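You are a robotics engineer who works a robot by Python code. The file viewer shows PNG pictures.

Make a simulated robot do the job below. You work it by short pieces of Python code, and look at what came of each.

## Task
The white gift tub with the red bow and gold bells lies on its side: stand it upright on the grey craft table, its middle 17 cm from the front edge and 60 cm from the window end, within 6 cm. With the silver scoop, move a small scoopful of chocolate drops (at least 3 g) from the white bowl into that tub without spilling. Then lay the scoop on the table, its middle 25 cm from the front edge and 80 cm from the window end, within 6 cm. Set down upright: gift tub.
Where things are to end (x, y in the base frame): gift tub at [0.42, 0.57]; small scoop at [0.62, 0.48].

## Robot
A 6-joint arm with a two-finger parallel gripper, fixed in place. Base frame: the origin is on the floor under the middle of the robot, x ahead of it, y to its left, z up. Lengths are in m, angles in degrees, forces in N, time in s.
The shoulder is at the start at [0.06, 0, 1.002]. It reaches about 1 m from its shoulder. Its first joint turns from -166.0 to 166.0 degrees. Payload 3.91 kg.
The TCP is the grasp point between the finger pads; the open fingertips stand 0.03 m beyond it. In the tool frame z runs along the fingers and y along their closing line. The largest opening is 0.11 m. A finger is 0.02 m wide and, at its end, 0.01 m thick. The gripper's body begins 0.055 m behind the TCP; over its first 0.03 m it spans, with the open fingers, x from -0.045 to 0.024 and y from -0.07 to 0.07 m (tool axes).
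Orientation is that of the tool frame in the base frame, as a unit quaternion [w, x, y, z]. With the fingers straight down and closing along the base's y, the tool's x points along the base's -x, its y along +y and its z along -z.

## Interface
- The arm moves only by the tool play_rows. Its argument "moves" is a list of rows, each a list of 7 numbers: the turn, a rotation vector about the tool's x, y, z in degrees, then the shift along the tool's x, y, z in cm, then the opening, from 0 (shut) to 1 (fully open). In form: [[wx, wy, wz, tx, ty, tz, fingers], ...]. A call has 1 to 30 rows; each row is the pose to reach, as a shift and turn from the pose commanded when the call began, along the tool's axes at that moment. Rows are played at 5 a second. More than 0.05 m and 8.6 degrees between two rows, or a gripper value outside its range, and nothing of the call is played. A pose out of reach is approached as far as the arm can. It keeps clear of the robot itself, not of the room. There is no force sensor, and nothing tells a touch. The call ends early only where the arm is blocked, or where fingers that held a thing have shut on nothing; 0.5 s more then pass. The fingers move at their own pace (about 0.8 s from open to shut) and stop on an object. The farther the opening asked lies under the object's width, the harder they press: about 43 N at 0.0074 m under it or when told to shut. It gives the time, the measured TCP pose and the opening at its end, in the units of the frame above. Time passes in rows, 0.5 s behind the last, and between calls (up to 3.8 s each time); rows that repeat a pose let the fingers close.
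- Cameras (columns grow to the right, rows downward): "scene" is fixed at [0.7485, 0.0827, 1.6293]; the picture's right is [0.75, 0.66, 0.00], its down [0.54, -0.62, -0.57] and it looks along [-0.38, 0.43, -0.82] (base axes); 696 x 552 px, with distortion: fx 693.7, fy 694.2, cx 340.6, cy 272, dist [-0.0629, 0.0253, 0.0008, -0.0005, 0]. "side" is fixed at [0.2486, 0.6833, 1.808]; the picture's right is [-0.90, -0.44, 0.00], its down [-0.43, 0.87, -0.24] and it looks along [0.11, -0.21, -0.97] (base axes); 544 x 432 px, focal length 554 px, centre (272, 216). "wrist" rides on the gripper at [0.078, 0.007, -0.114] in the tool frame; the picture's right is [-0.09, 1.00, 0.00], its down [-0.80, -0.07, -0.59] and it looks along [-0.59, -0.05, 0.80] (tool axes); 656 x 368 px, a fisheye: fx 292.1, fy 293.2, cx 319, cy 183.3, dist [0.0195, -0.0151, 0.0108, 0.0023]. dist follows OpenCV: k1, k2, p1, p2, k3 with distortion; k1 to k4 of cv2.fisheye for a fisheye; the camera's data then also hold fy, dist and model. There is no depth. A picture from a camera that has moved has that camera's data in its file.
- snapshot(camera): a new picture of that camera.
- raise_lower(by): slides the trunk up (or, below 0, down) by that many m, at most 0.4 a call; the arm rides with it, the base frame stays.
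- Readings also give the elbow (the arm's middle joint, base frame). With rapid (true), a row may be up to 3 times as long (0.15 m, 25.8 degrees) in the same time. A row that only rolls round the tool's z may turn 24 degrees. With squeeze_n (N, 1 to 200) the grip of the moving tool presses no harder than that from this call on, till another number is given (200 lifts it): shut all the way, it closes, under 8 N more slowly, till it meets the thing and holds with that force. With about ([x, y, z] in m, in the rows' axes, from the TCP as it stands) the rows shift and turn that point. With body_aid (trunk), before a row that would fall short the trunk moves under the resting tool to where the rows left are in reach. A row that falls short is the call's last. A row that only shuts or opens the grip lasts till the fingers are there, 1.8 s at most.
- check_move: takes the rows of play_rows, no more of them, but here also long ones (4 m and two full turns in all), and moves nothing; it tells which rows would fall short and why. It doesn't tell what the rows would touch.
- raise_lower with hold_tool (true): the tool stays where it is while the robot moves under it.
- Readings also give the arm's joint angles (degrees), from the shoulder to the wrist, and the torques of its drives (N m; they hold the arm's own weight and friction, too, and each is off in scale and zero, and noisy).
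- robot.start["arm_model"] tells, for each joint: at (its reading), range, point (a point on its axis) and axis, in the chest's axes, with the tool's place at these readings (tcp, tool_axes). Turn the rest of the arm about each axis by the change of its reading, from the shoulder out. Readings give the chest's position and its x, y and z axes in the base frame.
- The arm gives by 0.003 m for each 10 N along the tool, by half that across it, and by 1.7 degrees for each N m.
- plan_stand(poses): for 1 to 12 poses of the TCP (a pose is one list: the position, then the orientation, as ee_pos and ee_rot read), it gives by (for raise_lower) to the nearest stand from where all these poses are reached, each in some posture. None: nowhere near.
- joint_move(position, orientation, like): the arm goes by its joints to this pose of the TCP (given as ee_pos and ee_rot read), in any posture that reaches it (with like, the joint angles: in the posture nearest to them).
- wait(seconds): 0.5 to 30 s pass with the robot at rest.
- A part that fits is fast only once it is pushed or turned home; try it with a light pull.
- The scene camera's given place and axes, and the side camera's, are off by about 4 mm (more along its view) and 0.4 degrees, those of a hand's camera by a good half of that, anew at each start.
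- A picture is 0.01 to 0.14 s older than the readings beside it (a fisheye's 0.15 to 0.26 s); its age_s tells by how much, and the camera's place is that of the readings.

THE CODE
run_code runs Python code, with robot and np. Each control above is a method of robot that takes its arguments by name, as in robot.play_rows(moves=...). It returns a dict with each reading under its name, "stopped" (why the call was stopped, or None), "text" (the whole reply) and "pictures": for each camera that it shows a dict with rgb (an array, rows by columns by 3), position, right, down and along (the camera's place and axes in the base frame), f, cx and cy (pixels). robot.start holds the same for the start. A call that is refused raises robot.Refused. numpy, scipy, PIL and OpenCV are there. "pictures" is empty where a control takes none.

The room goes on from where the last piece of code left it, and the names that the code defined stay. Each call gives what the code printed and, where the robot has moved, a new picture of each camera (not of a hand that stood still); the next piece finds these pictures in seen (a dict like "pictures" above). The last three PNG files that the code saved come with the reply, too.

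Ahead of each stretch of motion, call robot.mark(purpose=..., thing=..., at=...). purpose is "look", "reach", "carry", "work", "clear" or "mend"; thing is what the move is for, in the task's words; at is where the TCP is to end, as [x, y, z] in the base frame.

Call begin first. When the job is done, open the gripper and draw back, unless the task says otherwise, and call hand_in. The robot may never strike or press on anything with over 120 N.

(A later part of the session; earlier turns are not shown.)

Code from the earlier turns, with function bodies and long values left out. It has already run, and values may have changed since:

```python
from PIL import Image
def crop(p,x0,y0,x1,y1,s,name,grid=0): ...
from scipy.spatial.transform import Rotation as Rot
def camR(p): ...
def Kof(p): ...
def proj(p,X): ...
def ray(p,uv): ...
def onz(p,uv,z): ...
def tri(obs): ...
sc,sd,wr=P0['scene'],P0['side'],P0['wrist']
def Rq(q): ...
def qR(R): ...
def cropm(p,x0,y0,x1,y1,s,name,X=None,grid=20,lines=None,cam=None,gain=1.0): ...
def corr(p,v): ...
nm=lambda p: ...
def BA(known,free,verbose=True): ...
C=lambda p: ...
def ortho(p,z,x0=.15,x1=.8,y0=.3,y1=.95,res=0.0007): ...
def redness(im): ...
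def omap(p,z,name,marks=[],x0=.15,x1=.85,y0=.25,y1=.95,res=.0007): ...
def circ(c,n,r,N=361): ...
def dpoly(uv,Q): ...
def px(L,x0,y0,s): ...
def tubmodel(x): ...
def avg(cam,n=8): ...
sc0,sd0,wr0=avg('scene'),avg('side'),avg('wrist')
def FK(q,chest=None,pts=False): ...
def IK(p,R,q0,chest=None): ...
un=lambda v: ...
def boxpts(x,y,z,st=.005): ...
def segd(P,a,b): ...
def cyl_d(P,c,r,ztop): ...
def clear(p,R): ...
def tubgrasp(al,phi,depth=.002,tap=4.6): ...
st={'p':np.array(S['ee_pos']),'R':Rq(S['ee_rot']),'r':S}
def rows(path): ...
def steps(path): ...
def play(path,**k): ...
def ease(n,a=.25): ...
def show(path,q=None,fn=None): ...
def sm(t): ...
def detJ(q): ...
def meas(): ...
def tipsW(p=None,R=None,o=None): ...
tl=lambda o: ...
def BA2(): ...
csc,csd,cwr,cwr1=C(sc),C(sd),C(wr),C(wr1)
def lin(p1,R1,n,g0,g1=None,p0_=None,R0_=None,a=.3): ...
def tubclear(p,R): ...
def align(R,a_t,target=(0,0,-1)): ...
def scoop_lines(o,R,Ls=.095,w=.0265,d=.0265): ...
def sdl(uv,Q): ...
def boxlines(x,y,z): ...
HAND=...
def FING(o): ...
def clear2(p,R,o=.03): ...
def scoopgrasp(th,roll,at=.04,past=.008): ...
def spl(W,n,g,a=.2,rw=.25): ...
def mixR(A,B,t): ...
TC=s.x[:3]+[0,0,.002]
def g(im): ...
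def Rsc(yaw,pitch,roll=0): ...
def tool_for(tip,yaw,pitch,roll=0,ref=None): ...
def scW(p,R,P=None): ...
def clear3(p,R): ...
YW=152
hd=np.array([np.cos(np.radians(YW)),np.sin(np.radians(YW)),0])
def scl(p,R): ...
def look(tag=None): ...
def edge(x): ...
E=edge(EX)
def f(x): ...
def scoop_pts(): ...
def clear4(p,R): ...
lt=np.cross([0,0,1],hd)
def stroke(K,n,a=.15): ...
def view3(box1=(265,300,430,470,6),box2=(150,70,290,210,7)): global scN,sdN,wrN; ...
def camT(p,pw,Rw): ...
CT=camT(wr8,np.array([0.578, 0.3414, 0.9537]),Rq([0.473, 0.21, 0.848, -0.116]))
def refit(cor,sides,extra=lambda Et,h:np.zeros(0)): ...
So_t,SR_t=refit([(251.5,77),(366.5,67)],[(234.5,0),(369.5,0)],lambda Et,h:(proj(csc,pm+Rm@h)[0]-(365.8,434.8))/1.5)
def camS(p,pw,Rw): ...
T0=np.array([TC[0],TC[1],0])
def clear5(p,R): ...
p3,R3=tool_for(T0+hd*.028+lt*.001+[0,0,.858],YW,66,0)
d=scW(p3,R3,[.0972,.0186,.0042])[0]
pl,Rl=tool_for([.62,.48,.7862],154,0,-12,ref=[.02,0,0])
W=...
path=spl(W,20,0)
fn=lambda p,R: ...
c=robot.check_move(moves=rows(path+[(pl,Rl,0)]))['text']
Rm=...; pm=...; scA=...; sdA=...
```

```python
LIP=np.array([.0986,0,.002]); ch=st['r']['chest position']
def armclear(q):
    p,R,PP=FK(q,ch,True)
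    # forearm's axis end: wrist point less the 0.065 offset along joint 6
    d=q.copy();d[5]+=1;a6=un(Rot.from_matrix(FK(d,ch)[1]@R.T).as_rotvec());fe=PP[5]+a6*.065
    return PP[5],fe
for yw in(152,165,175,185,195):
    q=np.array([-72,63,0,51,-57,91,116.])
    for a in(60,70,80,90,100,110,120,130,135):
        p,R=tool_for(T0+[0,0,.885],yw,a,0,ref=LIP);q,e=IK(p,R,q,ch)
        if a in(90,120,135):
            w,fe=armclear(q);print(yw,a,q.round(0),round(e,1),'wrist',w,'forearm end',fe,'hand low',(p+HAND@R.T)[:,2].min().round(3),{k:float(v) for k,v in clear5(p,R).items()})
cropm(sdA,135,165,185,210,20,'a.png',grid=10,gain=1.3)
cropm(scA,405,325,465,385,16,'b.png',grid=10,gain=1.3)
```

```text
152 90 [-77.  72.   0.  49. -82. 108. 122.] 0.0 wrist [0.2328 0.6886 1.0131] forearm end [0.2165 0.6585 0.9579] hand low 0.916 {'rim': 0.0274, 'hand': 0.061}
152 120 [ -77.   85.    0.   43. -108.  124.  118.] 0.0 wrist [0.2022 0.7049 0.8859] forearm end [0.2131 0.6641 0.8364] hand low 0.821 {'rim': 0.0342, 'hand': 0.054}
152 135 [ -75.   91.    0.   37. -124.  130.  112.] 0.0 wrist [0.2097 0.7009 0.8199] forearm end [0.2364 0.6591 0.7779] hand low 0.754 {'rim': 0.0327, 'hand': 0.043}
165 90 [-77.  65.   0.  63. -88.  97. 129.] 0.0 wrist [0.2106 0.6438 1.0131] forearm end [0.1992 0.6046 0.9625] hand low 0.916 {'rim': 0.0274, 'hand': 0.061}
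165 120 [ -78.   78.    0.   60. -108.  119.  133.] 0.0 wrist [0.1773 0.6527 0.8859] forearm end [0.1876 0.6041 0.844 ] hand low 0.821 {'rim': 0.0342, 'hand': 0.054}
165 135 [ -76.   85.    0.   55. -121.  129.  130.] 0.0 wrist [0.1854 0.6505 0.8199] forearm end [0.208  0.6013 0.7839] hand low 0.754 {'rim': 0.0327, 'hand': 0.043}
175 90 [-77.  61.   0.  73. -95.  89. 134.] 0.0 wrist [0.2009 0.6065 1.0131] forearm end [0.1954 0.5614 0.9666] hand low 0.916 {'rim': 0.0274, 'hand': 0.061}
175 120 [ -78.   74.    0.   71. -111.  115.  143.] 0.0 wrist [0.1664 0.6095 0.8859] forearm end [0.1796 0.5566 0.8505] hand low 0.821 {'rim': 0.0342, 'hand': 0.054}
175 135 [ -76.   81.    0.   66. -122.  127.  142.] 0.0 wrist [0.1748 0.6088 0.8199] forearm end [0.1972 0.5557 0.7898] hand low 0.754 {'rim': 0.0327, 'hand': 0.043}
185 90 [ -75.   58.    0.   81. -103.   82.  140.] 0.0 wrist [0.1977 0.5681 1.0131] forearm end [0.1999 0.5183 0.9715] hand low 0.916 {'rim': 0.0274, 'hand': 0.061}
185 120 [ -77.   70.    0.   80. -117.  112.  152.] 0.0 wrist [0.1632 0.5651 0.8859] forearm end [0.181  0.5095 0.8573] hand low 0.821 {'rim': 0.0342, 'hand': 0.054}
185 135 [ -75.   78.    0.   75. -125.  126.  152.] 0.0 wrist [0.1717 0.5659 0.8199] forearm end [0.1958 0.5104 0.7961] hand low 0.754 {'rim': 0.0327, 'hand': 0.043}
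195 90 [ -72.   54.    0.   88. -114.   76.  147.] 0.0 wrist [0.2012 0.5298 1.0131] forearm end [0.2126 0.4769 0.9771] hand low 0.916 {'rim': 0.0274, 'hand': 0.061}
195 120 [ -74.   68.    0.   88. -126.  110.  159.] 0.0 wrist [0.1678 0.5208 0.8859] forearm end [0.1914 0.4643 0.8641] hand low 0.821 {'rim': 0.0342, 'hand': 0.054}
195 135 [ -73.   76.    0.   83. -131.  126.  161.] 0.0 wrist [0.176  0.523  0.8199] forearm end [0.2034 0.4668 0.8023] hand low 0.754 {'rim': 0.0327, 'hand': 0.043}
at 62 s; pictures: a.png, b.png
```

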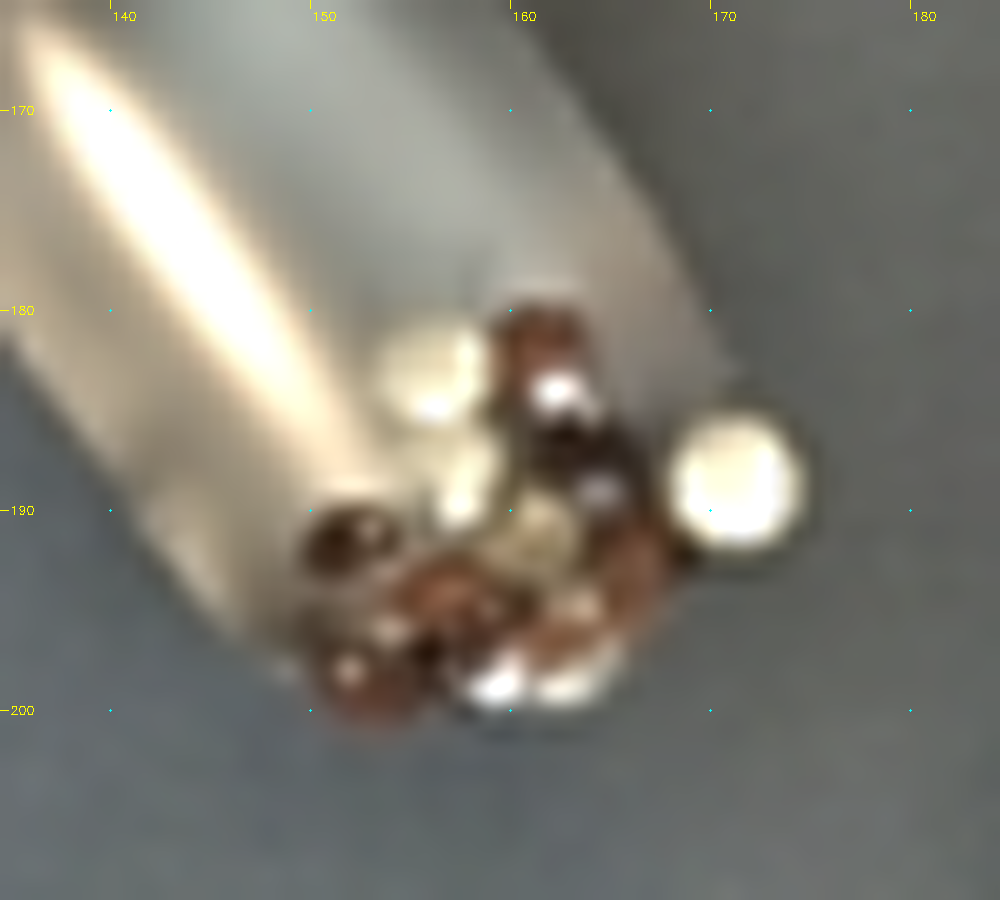

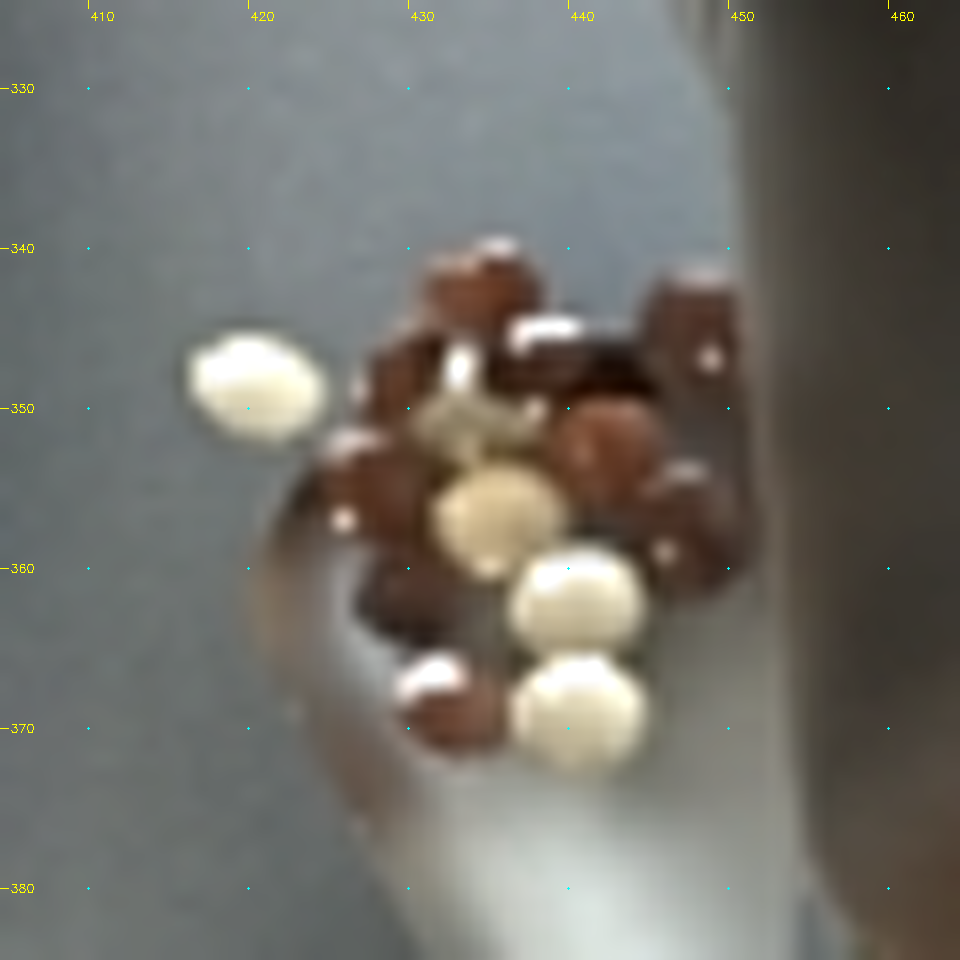

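```python
pm,Rm,_=meas()
for a,b in[((420.5,348.6),(171.3,188.7)),((448,344.5),(152.5,198.5)),((434.5,343),(162.5,197)),((440.7,369),(156.3,183))]:
    print(tri([(camS(sc,pm,Rm),a),(camS(sd,pm,Rm),b)]))
YP=188;hp=np.array([np.cos(np.radians(YP)),np.sin(np.radians(YP)),0])
W=[tool_for(T0-hd*.125-lt*.006+[0,0,.86],157,0,-5),tool_for(T0-hd*.08+[0,0,.915],165,10,0),tool_for(T0-hd*.03+[0,0,.918],177,28,0),tool_for(T0+[0,0,.905],YP,48,0,ref=LIP)]
pathA=spl(W,19,0,a=.25)
def pour(a): return tool_for(T0+hp*np.interp(a,[48,120],[0,-.008])+[0,0,np.interp(a,[48,90,120],[.905,.884,.884])],YP,a,0,ref=LIP)
pathB=[(*pour(a),0) for a in 48+72*ease(18,.2)]
fn=lambda p,R:{**clear5(p,R),'bowl':clear3(p,R)['s_bowl'],'handlow':(p+HAND@R.T)[:,2].min().round(3)}
print(steps(pathA));q=show(pathA[::2]+pathB[1::2],fn=fn);print(armclear(q))
print(robot.check_move(moves=rows(pathA+pathB[1::2]))['text'])
```

```text
(array([0.0983, 0.018 , 0.0026]), [[0.3, -0.0], [0.2, -0.0]])
(array([ 0.0915, -0.0192, -0.0092]), [[0.4, -0.0], [0.3, -0.0]])
(array([ 0.1004, -0.0033, -0.0054]), [[0.2, -0.0], [0.2, -0.0]])
(array([ 0.0666,  0.0053, -0.0148]), [[0.1, -0.0], [0.1, -0.0]])
(np.float64(0.027579034349778694), np.float64(5.873174399931779))
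[0.6718 0.4522 0.8292] 0 [-41.  73.   0.  33.   0.  67.  68.] 0.0 {'rim': 0.0829, 'hand': 0.121, 'bowl': 0.042, 'handlow': 0.876}
[0.6679 0.4539 0.8531] 0 [-42.  72.   0.  30.  -0.  73.  67.] 0.0 {'rim': 0.0782, 'hand': 0.128, 'bowl': 0.038, 'handlow': 0.902}
[0.6575 0.4608 0.8985] 0 [-43.  71.   0.  25.  -2.  83.  67.] 0.0 {'rim': 0.0661, 'hand': 0.146, 'bowl': 0.05, 'handlow': 0.952}
[0.6366 0.4795 0.9455] 0 [-47.  69.   0.  23.  -8.  88.  66.] 0.0 {'rim': 0.0452, 'hand': 0.159, 'bowl': 0.081, 'handlow': 0.994}
[0.6088 0.5047 0.9813] 0 [-52.  66.   0.  26. -15.  87.  67.] 0.0 {'rim': 0.0355, 'hand': 0.167, 'bowl': 0.104, 'handlow': 1.024}
[0.5779 0.5302 1.0042] 0 [-56.  61.   0.  34. -23.  80.  69.] 0.0 {'rim': 0.0359, 'hand': 0.169, 'bowl': 0.118, 'handlow': 1.041}
[0.5473 0.5525 1.0159] 0 [-61.  57.   0.  44. -32.  71.  73.] 0.0 {'rim': 0.0343, 'hand': 0.161, 'bowl': 0.122, 'handlow': 1.046}
[0.5202 0.5694 1.0189] 0 [-65.  54.   0.  55. -45.  62.  82.] 0.0 {'rim': 0.029, 'hand': 0.14, 'bowl': 0.12, 'handlow': 1.026}
[0.5034 0.5789 1.0185] 0 [-67.  53.   0.  61. -55.  57.  91.] 0.0 {'rim': 0.0255, 'hand': 0.122, 'bowl': 0.119, 'handlow': 1.008}
[0.4979 0.5819 1.0182] 0 [-67.  53.   0.  63. -59.  55.  94.] 0.0 {'rim': 0.0245, 'hand': 0.117, 'bowl': 0.118, 'handlow': 1.002}
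[0.4926 0.5812 1.0205] 0 [-68.  52.   0.  66. -63.  55.  98.] 0.0 {'rim': 0.0244, 'hand': 0.113, 'bowl': 0.118, 'handlow': 0.998}
[0.4762 0.5789 1.0259] 0 [-69.  52.   0.  71. -76.  56. 110.] 0.0 {'rim': 0.0243, 'hand': 0.1, 'bowl': 0.117, 'handlow': 0.984}
[0.4547 0.5758 1.0289] 0 [-71.  52.   0.  77. -89.  62. 123.] 0.0 {'rim': 0.0239, 'hand': 0.085, 'bowl': 0.117, 'handlow': 0.964}
[0.4321 0.5727 1.0278] 0 [-72.  54.   0.  81. -99.  69. 134.] 0.0 {'rim': 0.0237, 'hand': 0.07, 'bowl': 0.115, 'handlow': 0.943}
[0.4093 0.5695 1.0225] 0 [ -74.   57.    0.   83. -106.   79.  141.] 0.0 {'rim': 0.0235, 'hand': 0.058, 'bowl': 0.114, 'handlow': 0.918}
[0.3869 0.5663 1.0176] 0 [ -75.   60.    0.   84. -112.   89.  147.] 0.0 {'rim': 0.0252, 'hand': 0.052, 'bowl': 0.115, 'handlow': 0.89}
[0.3656 0.5633 1.009 ] 0 [ -76.   64.    0.   84. -116.  100.  151.] 0.0 {'rim': 0.0264, 'hand': 0.05, 'bowl': 0.117, 'handlow': 0.862}
[0.3494 0.561  0.9992] 0 [ -76.   68.    0.   83. -119.  108.  153.] 0.0 {'rim': 0.0275, 'hand': 0.048, 'bowl': 0.118, 'handlow': 0.833}
[0.3443 0.5603 0.9953] 0 [ -75.   70.    0.   82. -120.  111.  154.] 0.0 {'rim': 0.028, 'hand': 0.046, 'bowl': 0.118, 'handlow': 0.82}
(array([0.1717, 0.5529, 0.8849]), array([0.1912, 0.4968, 0.8582]))
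every row is in reach
at 62 s; pictures: scene, wrist, side
```

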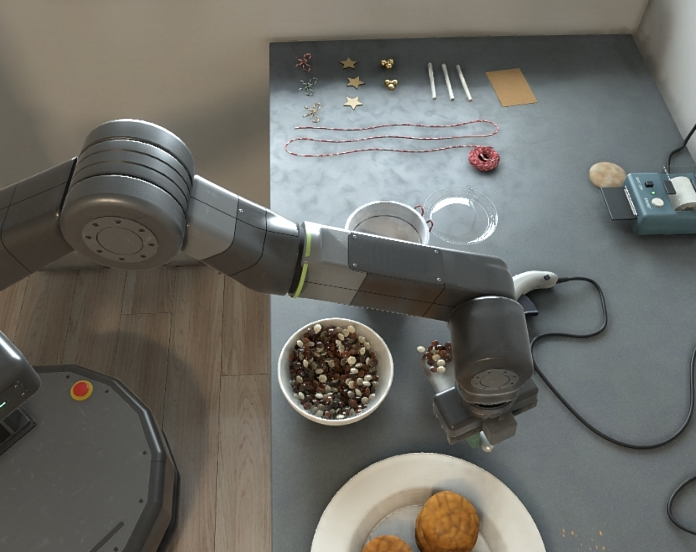

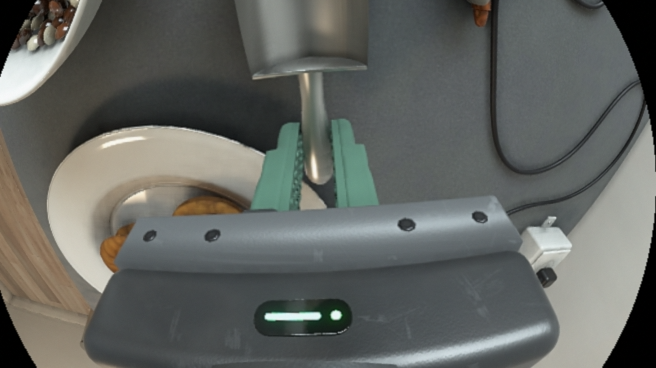

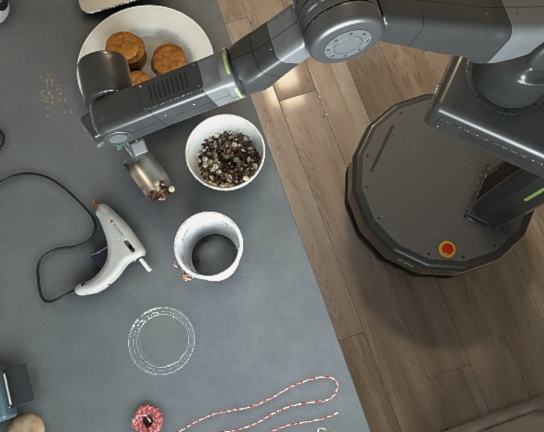

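```python
robot.mark(purpose='mend',thing='chocolate drops',at=pathA[-1][0].tolist())
r=play(pathA)
if r['stopped'] is None:
    robot.mark(purpose='work',thing='chocolate drops',at=pathB[-1][0].tolist())
    r=play(pathB)
for _ in range(4): robot.snapshot(camera='side')
scA,sdA=avg('scene',4),avg('side',6);pm,Rm,_=meas()
cropm(sdA,160,180,290,300,8,'a.png',grid=10,gain=1.4)
cropm(scA,290,160,450,320,6,'b.png',scW(pm,Rm,[.098,.018,.003]),grid=10,cam=csc)
```

```text
clock: 65.7
ee_pos: [0.4994, 0.5822, 1.0201]
ee_rot: [0.427, -0.046, 0.903, -0.007]
opening: 0.0152
joint angles: [-67.0, 52.6, 0.0, 63.2, -58.6, 55.0, 92.9]
joint torques: [0.36, -37.57, 0.02, -10.03, -1.49, 0.04, 0.06]
elbow: [0.1833, 0.2849, 1.304]
joints allow a turn about the tool's z of: [80.0, -260.0]
trunk travel left (down, up): [-0.417, 0.123]
chest position: [-0.0001, 0.0024, 1.0023]
chest axes: [[1.0, 0.0, -0.0005], [0.0, 1.0, -0.0021], [0.0005, 0.0021, 1.0]]
err mm [1.5441 0.2922 1.94  ] deg [-0.0125  0.2893 -0.0025] None
clock: 69.8
ee_pos: [0.3449, 0.5603, 0.995]
ee_rot: [0.877, 0.002, 0.479, 0.04]
opening: 0.0151
joint angles: [-75.1, 69.5, 0.0, 82.2, -120.6, 111.0, 154.0]
joint torques: [-0.61, -37.53, 0.02, -4.77, -0.19, 0.7, 0.09]
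elbow: [0.1586, 0.3747, 1.1984]
joints allow a turn about the tool's z of: [10.0, -320.0]
trunk travel left (down, up): [-0.417, 0.123]
chest position: [-0.0005, 0.0025, 1.0023]
chest axes: [[1.0, 0.0, -0.0001], [0.0, 1.0, -0.0022], [0.0001, 0.0022, 1.0]]
err mm [ 0.6102 -0.0255 -0.2939] deg [-0.0704 -0.1905 -0.1406] None
at 70 s; pictures: scene, wrist, side, a.png, b.png
```

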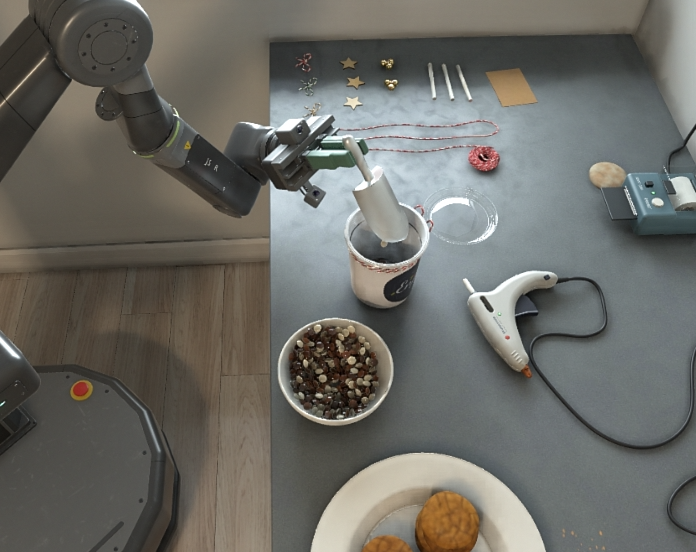

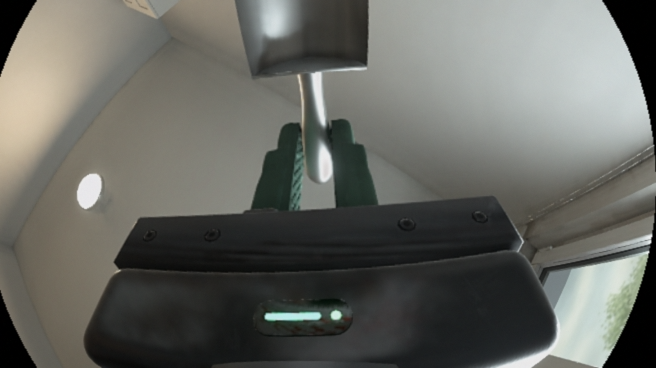

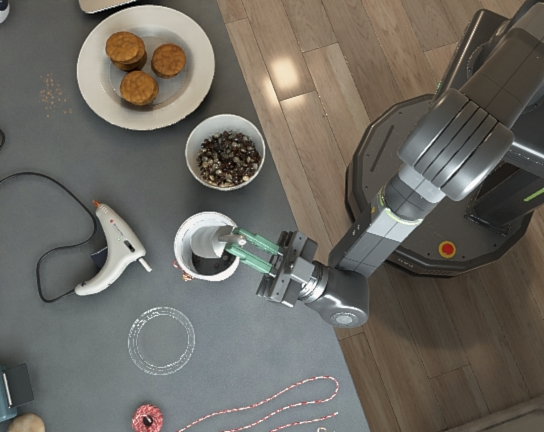

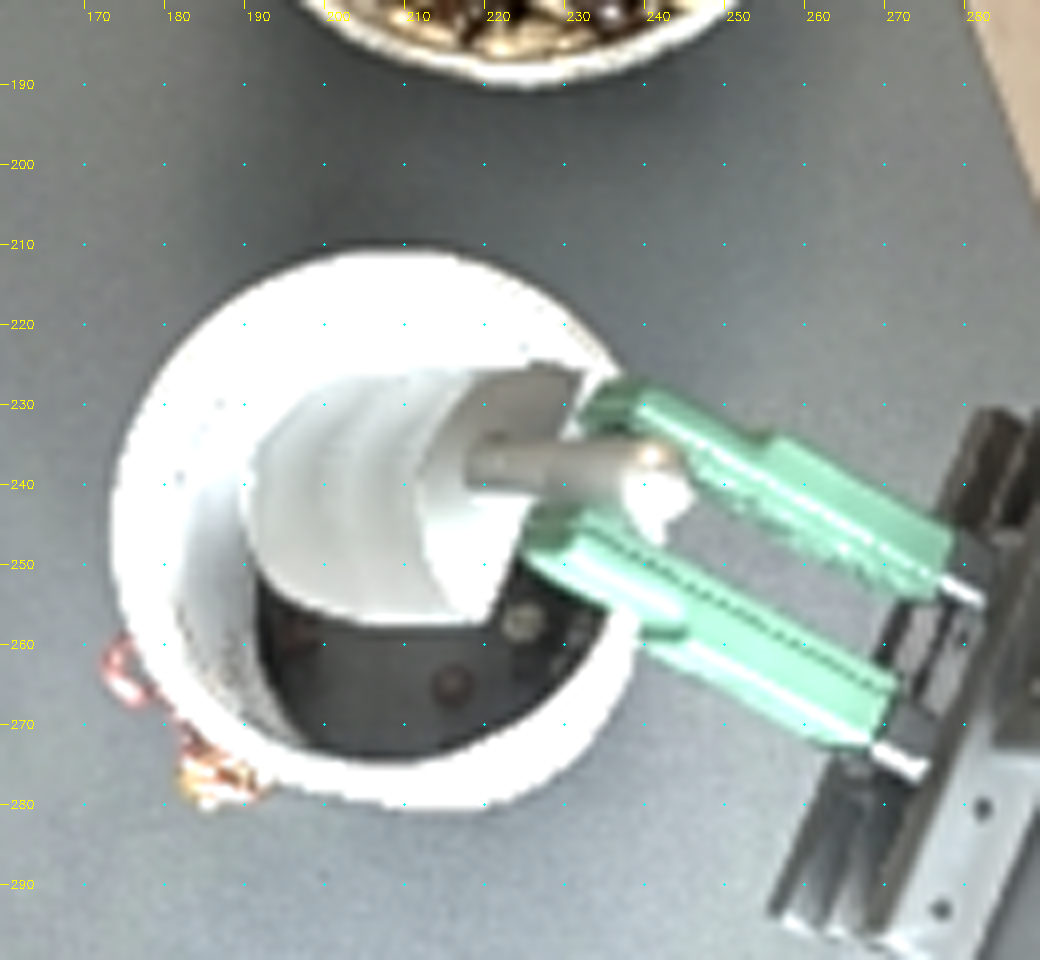

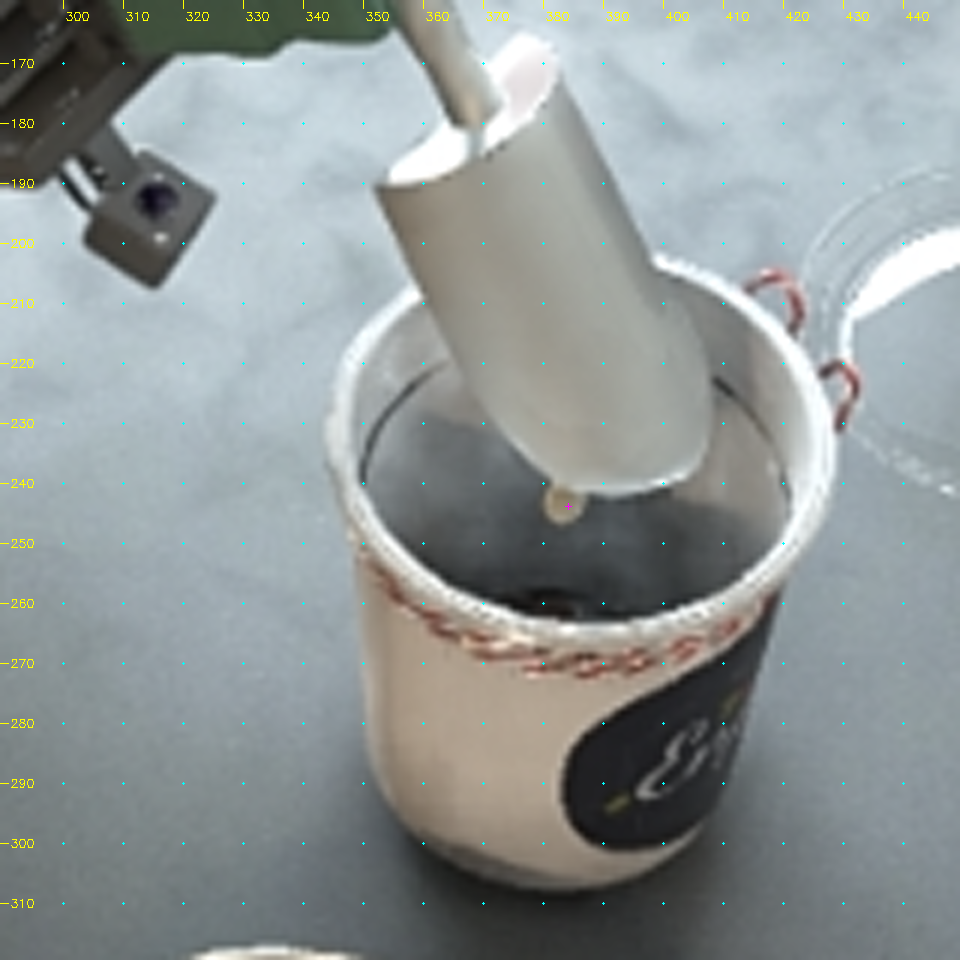

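```python
P_,R_=st['p'].copy(),st['R'].copy()
robot.mark(purpose='work',thing='chocolate drops',at=P_.tolist())
r=play([(P_+hp*d,R_,0) for d in(.009,-.009,.009,-.009,0)])
W=[pour(100),tool_for(T0-hp*.004+[0,0,.90],183,72,0,ref=LIP),tool_for(T0-hd*.035+[0,0,.915],170,40,-2),tool_for(T0-hd*.095+[0,0,.895],158,14,-7)]
path=spl(W,22,0)
fn=lambda p,R:{**clear5(p,R),'bowl':clear3(p,R)['s_bowl']}
print(steps(path));show(path[1::3],fn=fn)
c=robot.check_move(moves=rows(path))['text'];print(c)
if 'every row' in c and min(clear5(p,R)['rim'] for p,R,g in path)>.012 and steps(path)[1]<8.5:
    robot.mark(purpose='carry',thing='silver scoop',at=pl.tolist())
    r=play(path)
    scA,sdA=avg('scene',4),avg('side',12);pm,Rm,_=meas()
    cropm(sdA,182,222,246,286,15,'a.png',grid=10,gain=2.0)
    cropm(sdA,100,120,270,290,6,'b.png',grid=20,gain=1.2)
```

```text
clock: 71.6
ee_pos: [0.3442, 0.5593, 0.9974]
ee_rot: [0.877, 0.002, 0.479, 0.04]
opening: 0.0151
joint angles: [-75.1, 69.2, 0.0, 82.4, -120.6, 111.0, 153.9]
joint torques: [-0.61, -37.58, -0.04, -4.71, -0.18, 0.77, 0.13]
elbow: [0.1603, 0.3702, 1.2007]
joints allow a turn about the tool's z of: [10.0, -320.0]
trunk travel left (down, up): [-0.417, 0.123]
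chest position: [-0.0004, 0.0026, 1.0023]
chest axes: [[1.0, 0.0, -0.0002], [0.0, 1.0, -0.0023], [0.0002, 0.0023, 1.0]]
err mm [-0.0898 -1.0255  2.1061] deg [-0.0704 -0.1905 -0.1406] None
(np.float64(0.024431024989895796), np.float64(6.897207368307661))
[0.3504 0.5611 0.9989] 0 [ -75.   68.    0.   83. -119.  108.  153.] 0.0 {'rim': 0.0269, 'hand': 0.047, 'bowl': 0.117}
[0.3828 0.5657 1.016 ] 0 [ -75.   61.    0.   84. -113.   91.  148.] 0.0 {'rim': 0.0255, 'hand': 0.052, 'bowl': 0.116}
[0.4284 0.5728 1.0314] 0 [-73.  55.   0.  79. -98.  73. 133.] 0.0 {'rim': 0.0248, 'hand': 0.07, 'bowl': 0.118}
[0.4754 0.5671 1.0398] 0 [-70.  53.   0.  68. -73.  65. 112.] 0.0 {'rim': 0.0301, 'hand': 0.109, 'bowl': 0.121}
[0.5224 0.5437 1.035 ] 0 [-65.  54.   0.  56. -49.  68.  93.] 0.0 {'rim': 0.0329, 'hand': 0.147, 'bowl': 0.121}
[0.5708 0.5103 1.0058] 0 [-57.  56.   0.  47. -30.  71.  82.] 0.0 {'rim': 0.0229, 'hand': 0.157, 'bowl': 0.104}
[0.6095 0.4809 0.9713] 0 [-51.  59.   0.  42. -18.  72.  77.] 0.0 {'rim': 0.0325, 'hand': 0.15, 'bowl': 0.083}
every row is in reach
clock: 76.2
ee_pos: [0.6172, 0.4741, 0.9688]
ee_rot: [0.148, 0.186, 0.971, -0.007]
opening: 0.0151
joint angles: [-49.5, 59.6, 0.0, 41.0, -16.0, 72.2, 75.3]
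joint torques: [-0.28, -40.45, 0.1, -10.79, -1.56, -0.09, 0.06]
elbow: [0.2844, 0.2662, 1.2618]
joints allow a turn about the tool's z of: [90.0, -240.0]
trunk travel left (down, up): [-0.417, 0.123]
chest position: [0.0017, 0.0023, 1.0024]
chest axes: [[1.0, 0.0, -0.0013], [0.0, 1.0, -0.0019], [0.0013, 0.0019, 1.0]]
err mm [ 0.1568 -1.0062  4.569 ] deg [-0.0082 -0.201   0.2612] None
at 76 s; pictures: scene, wrist, side, a.png, b.png
```

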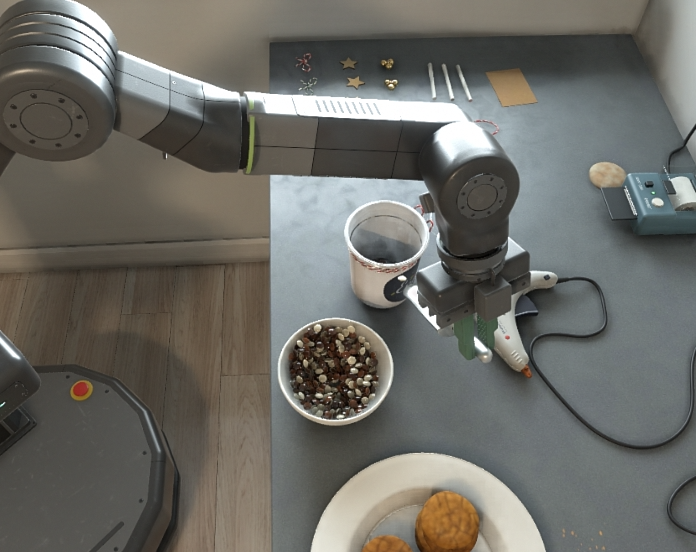

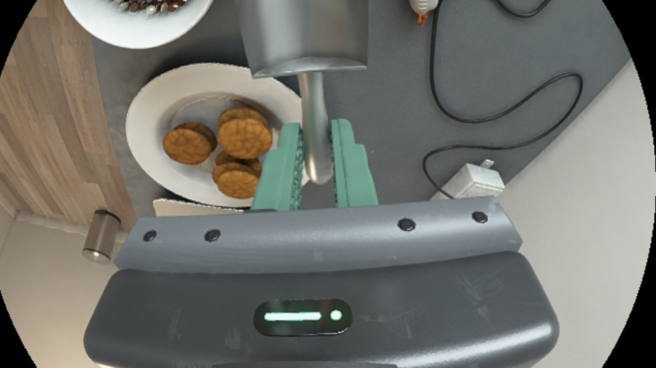

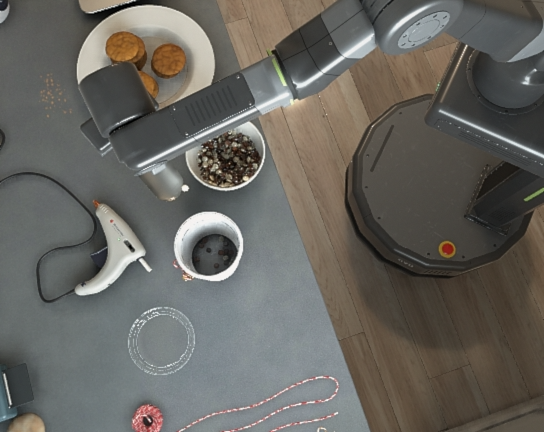

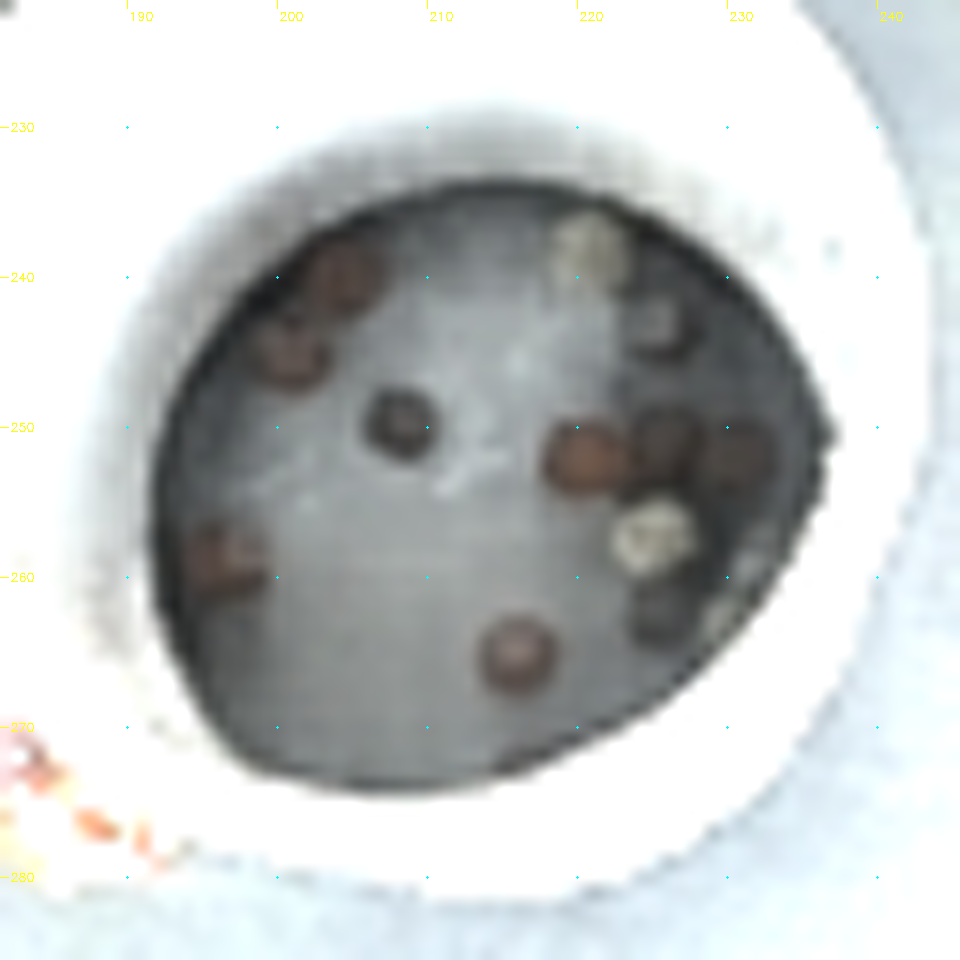

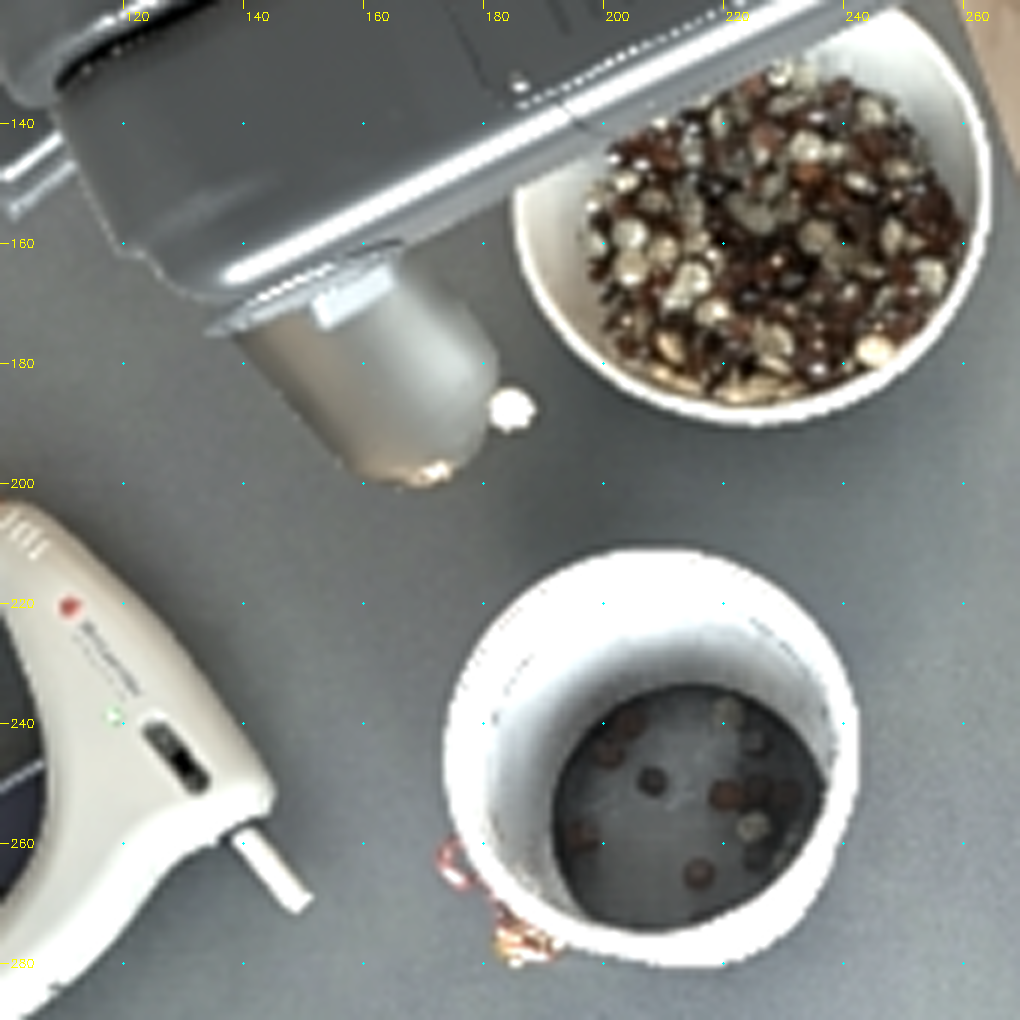

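```python
pl2=pl+[-.0015,.001,-.0005]
W=[tool_for(T0-hd*.128-lt*.008+[0,0,.845],155,5,-10),(pl2+[0,0,.02],Rl),(pl2,Rl)]
path=spl(W,14,0,a=.4);show(path[1::3],fn=fn)
robot.mark(purpose='carry',thing='silver scoop',at=pl2.tolist())
r=play(path)
scA,sdA,wrA=look();pm,Rm,_=meas()
print('lowest point of the scoop',scW(pm,Rm)[:,2].min())
cropm(scA,390,320,520,480,6,'a.png',grid=20,lines=[scW(pm,Rm,E)],cam=csc)
cropm(sdA,100,130,200,220,10,'b.png',grid=20,lines=[scW(pm,Rm,E)],cam=csd)
cropm(wrA,200,0,410,215,4,'c.png',grid=10,lines=[So_t+E@SR_t.T],cam=CT)
```

```text
[0.6206 0.4729 0.9585] 0 [-49.  60.   0.  41. -15.  72.  75.] 0.0 {'rim': 0.0401, 'hand': 0.147, 'bowl': 0.076}
[0.6386 0.4624 0.9276] 0 [-46.  63.   0.  39. -10.  70.  73.] 0.0 {'rim': 0.0558, 'hand': 0.137, 'bowl': 0.056}
[0.6622 0.4534 0.8729] 0 [-43.  68.   0.  35.  -3.  68.  69.] 0.0 {'rim': 0.0755, 'hand': 0.127, 'bowl': 0.038}
[0.6708 0.4531 0.8217] 0 [-41.  73.   0.  34.   0.  66.  68.] 0.0 {'rim': 0.0818, 'hand': 0.118, 'bowl': 0.042}
[0.6707 0.4531 0.8037] 0 [-41.  74.   0.  34.   0.  64.  68.] 0.0 {'rim': 0.0817, 'hand': 0.115, 'bowl': 0.042}
clock: 79.3
ee_pos: [0.673, 0.4521, 0.8031]
ee_rot: [0.039, 0.228, 0.971, 0.055]
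opening: 0.0151
joint angles: [-41.3, 74.6, 0.0, 32.8, 0.2, 64.7, 67.6]
joint torques: [0.18, -44.52, -0.06, -9.85, -1.28, -0.21, 0.12]
elbow: [0.365, 0.2655, 1.1646]
joints allow a turn about the tool's z of: [100.0, -240.0]
trunk travel left (down, up): [-0.417, 0.123]
chest position: [0.0021, 0.0023, 1.0024]
chest axes: [[1.0, 0.0, -0.0017], [0.0, 1.0, -0.0019], [0.0017, 0.0019, 1.0]]
err mm [ 2.2689 -0.9574 -0.6113] deg [-0.2732 -0.154  -0.1015] None
lowest point of the scoop 0.7579087854705848
at 79 s; pictures: scene, wrist, side, a.png, b.png, c.png
```

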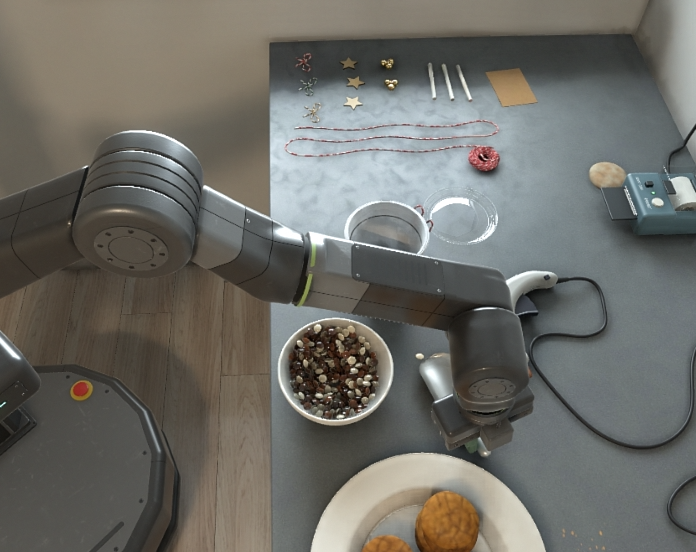

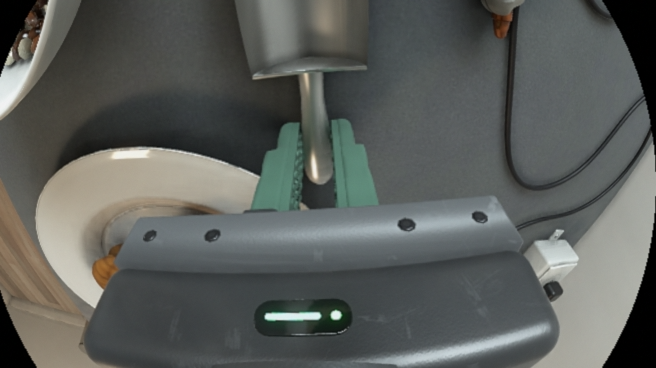

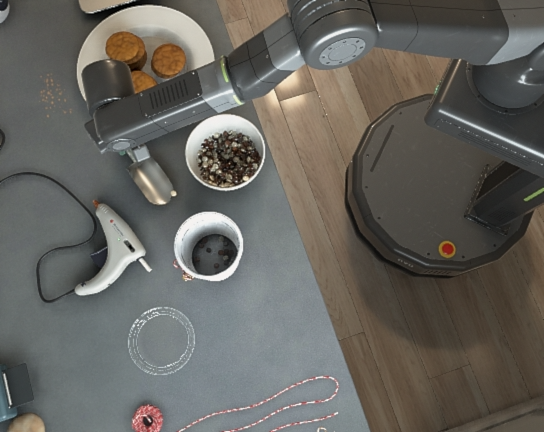

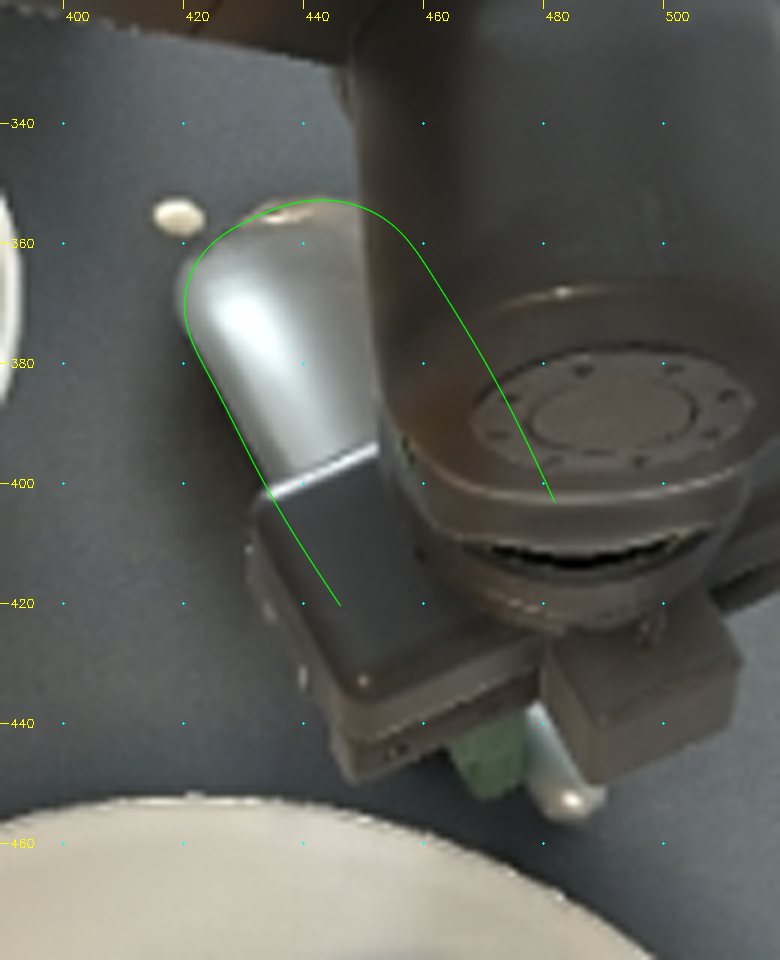

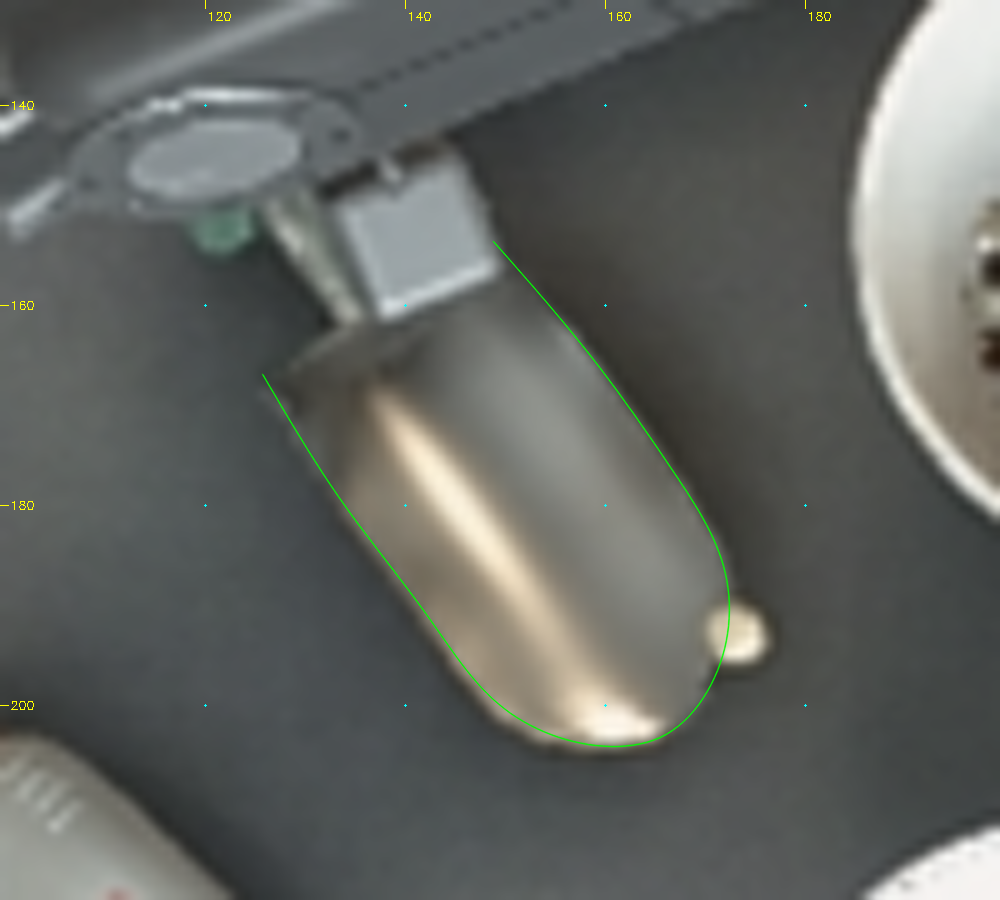

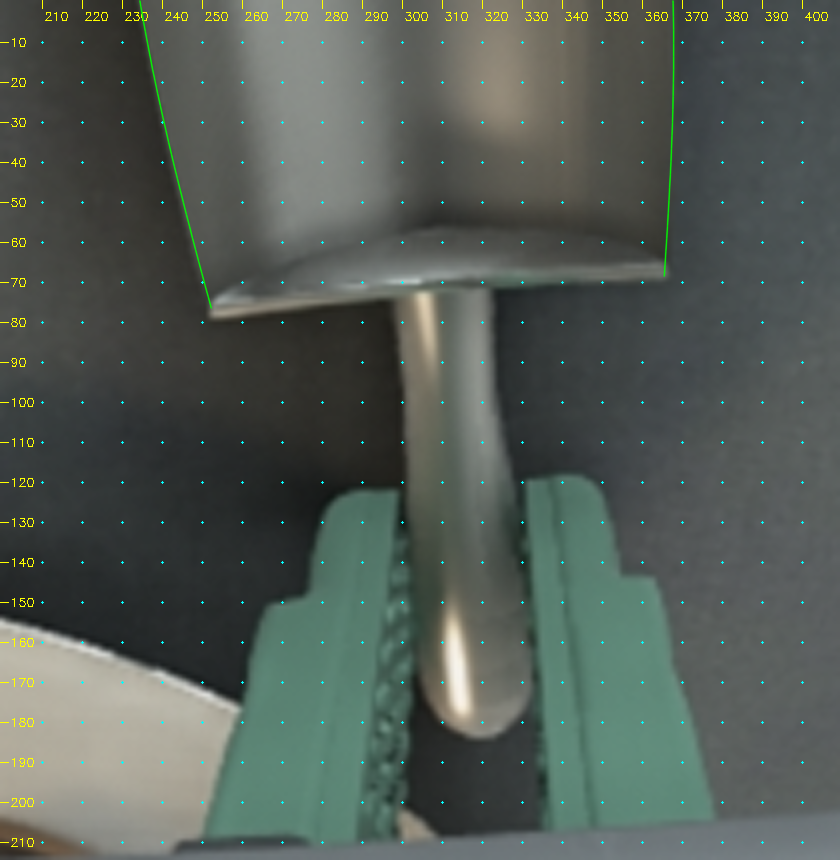

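```python
P_,R_=st['p'].copy(),st['R'].copy()
pe=np.array([.47,.27,1.0]);Re=align(R_,np.array([0,0,1.]))
robot.mark(purpose='clear',thing='silver scoop',at=pe.tolist())
path=spl([(P_-R_[:,2]*.04,R_),(P_+[-.035,-.035,.115],mixR(R_,Re,.3)),(pe,Re)],14,lambda s:.32+.68*float(sm((s-.15)/.5)),a=.3)
r=play([(P_,R_,.32)]+path)
for _ in range(6): robot.snapshot(camera='side')
scA,sdA,wrA=avg('scene',6),avg('side',8),avg('wrist',2)
omap(C(sdA),.775,'a.png',[(.42,.57,.06),(.42,.57,.003),(.62,.48,.06),(.62,.48,.003)])
cropm(scA,265,180,545,480,4,'b.png',grid=20)
D=lambda a,b:np.clip(np.abs(a['rgb'].astype(float)-b['rgb'].astype(float))*3,0,255).astype(np.uint8)
Image.fromarray(np.hstack([D(scA,sc0),np.pad(D(sdA,sd0),((0,120),(0,0),(0,0)))])).save('c.png')
```

```text
clock: 83.1
ee_pos: [0.4716, 0.2685, 1.0026]
ee_rot: [0.001, 0.228, 0.974, 0.001]
opening: 0.1078
joint angles: [-40.8, 30.6, 0.0, 83.0, 0.0, 66.2, 67.2]
joint torques: [-0.37, -24.61, 0.09, -9.33, -1.2, 0.04, 0.11]
elbow: [0.1939, 0.1171, 1.401]
joints allow a turn about the tool's z of: [100.0, -240.0]
trunk travel left (down, up): [-0.417, 0.123]
chest position: [0.0004, 0.0012, 1.0028]
chest axes: [[1.0, 0.0, -0.0007], [0.0, 1.0, -0.001], [0.0007, 0.001, 1.0]]
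err mm [ 1.6 -1.5  2.6] deg [ 0.0854 -0.1376 -0.0022] None
at 83 s; pictures: scene, wrist, side, a.png, b.png, c.png
```

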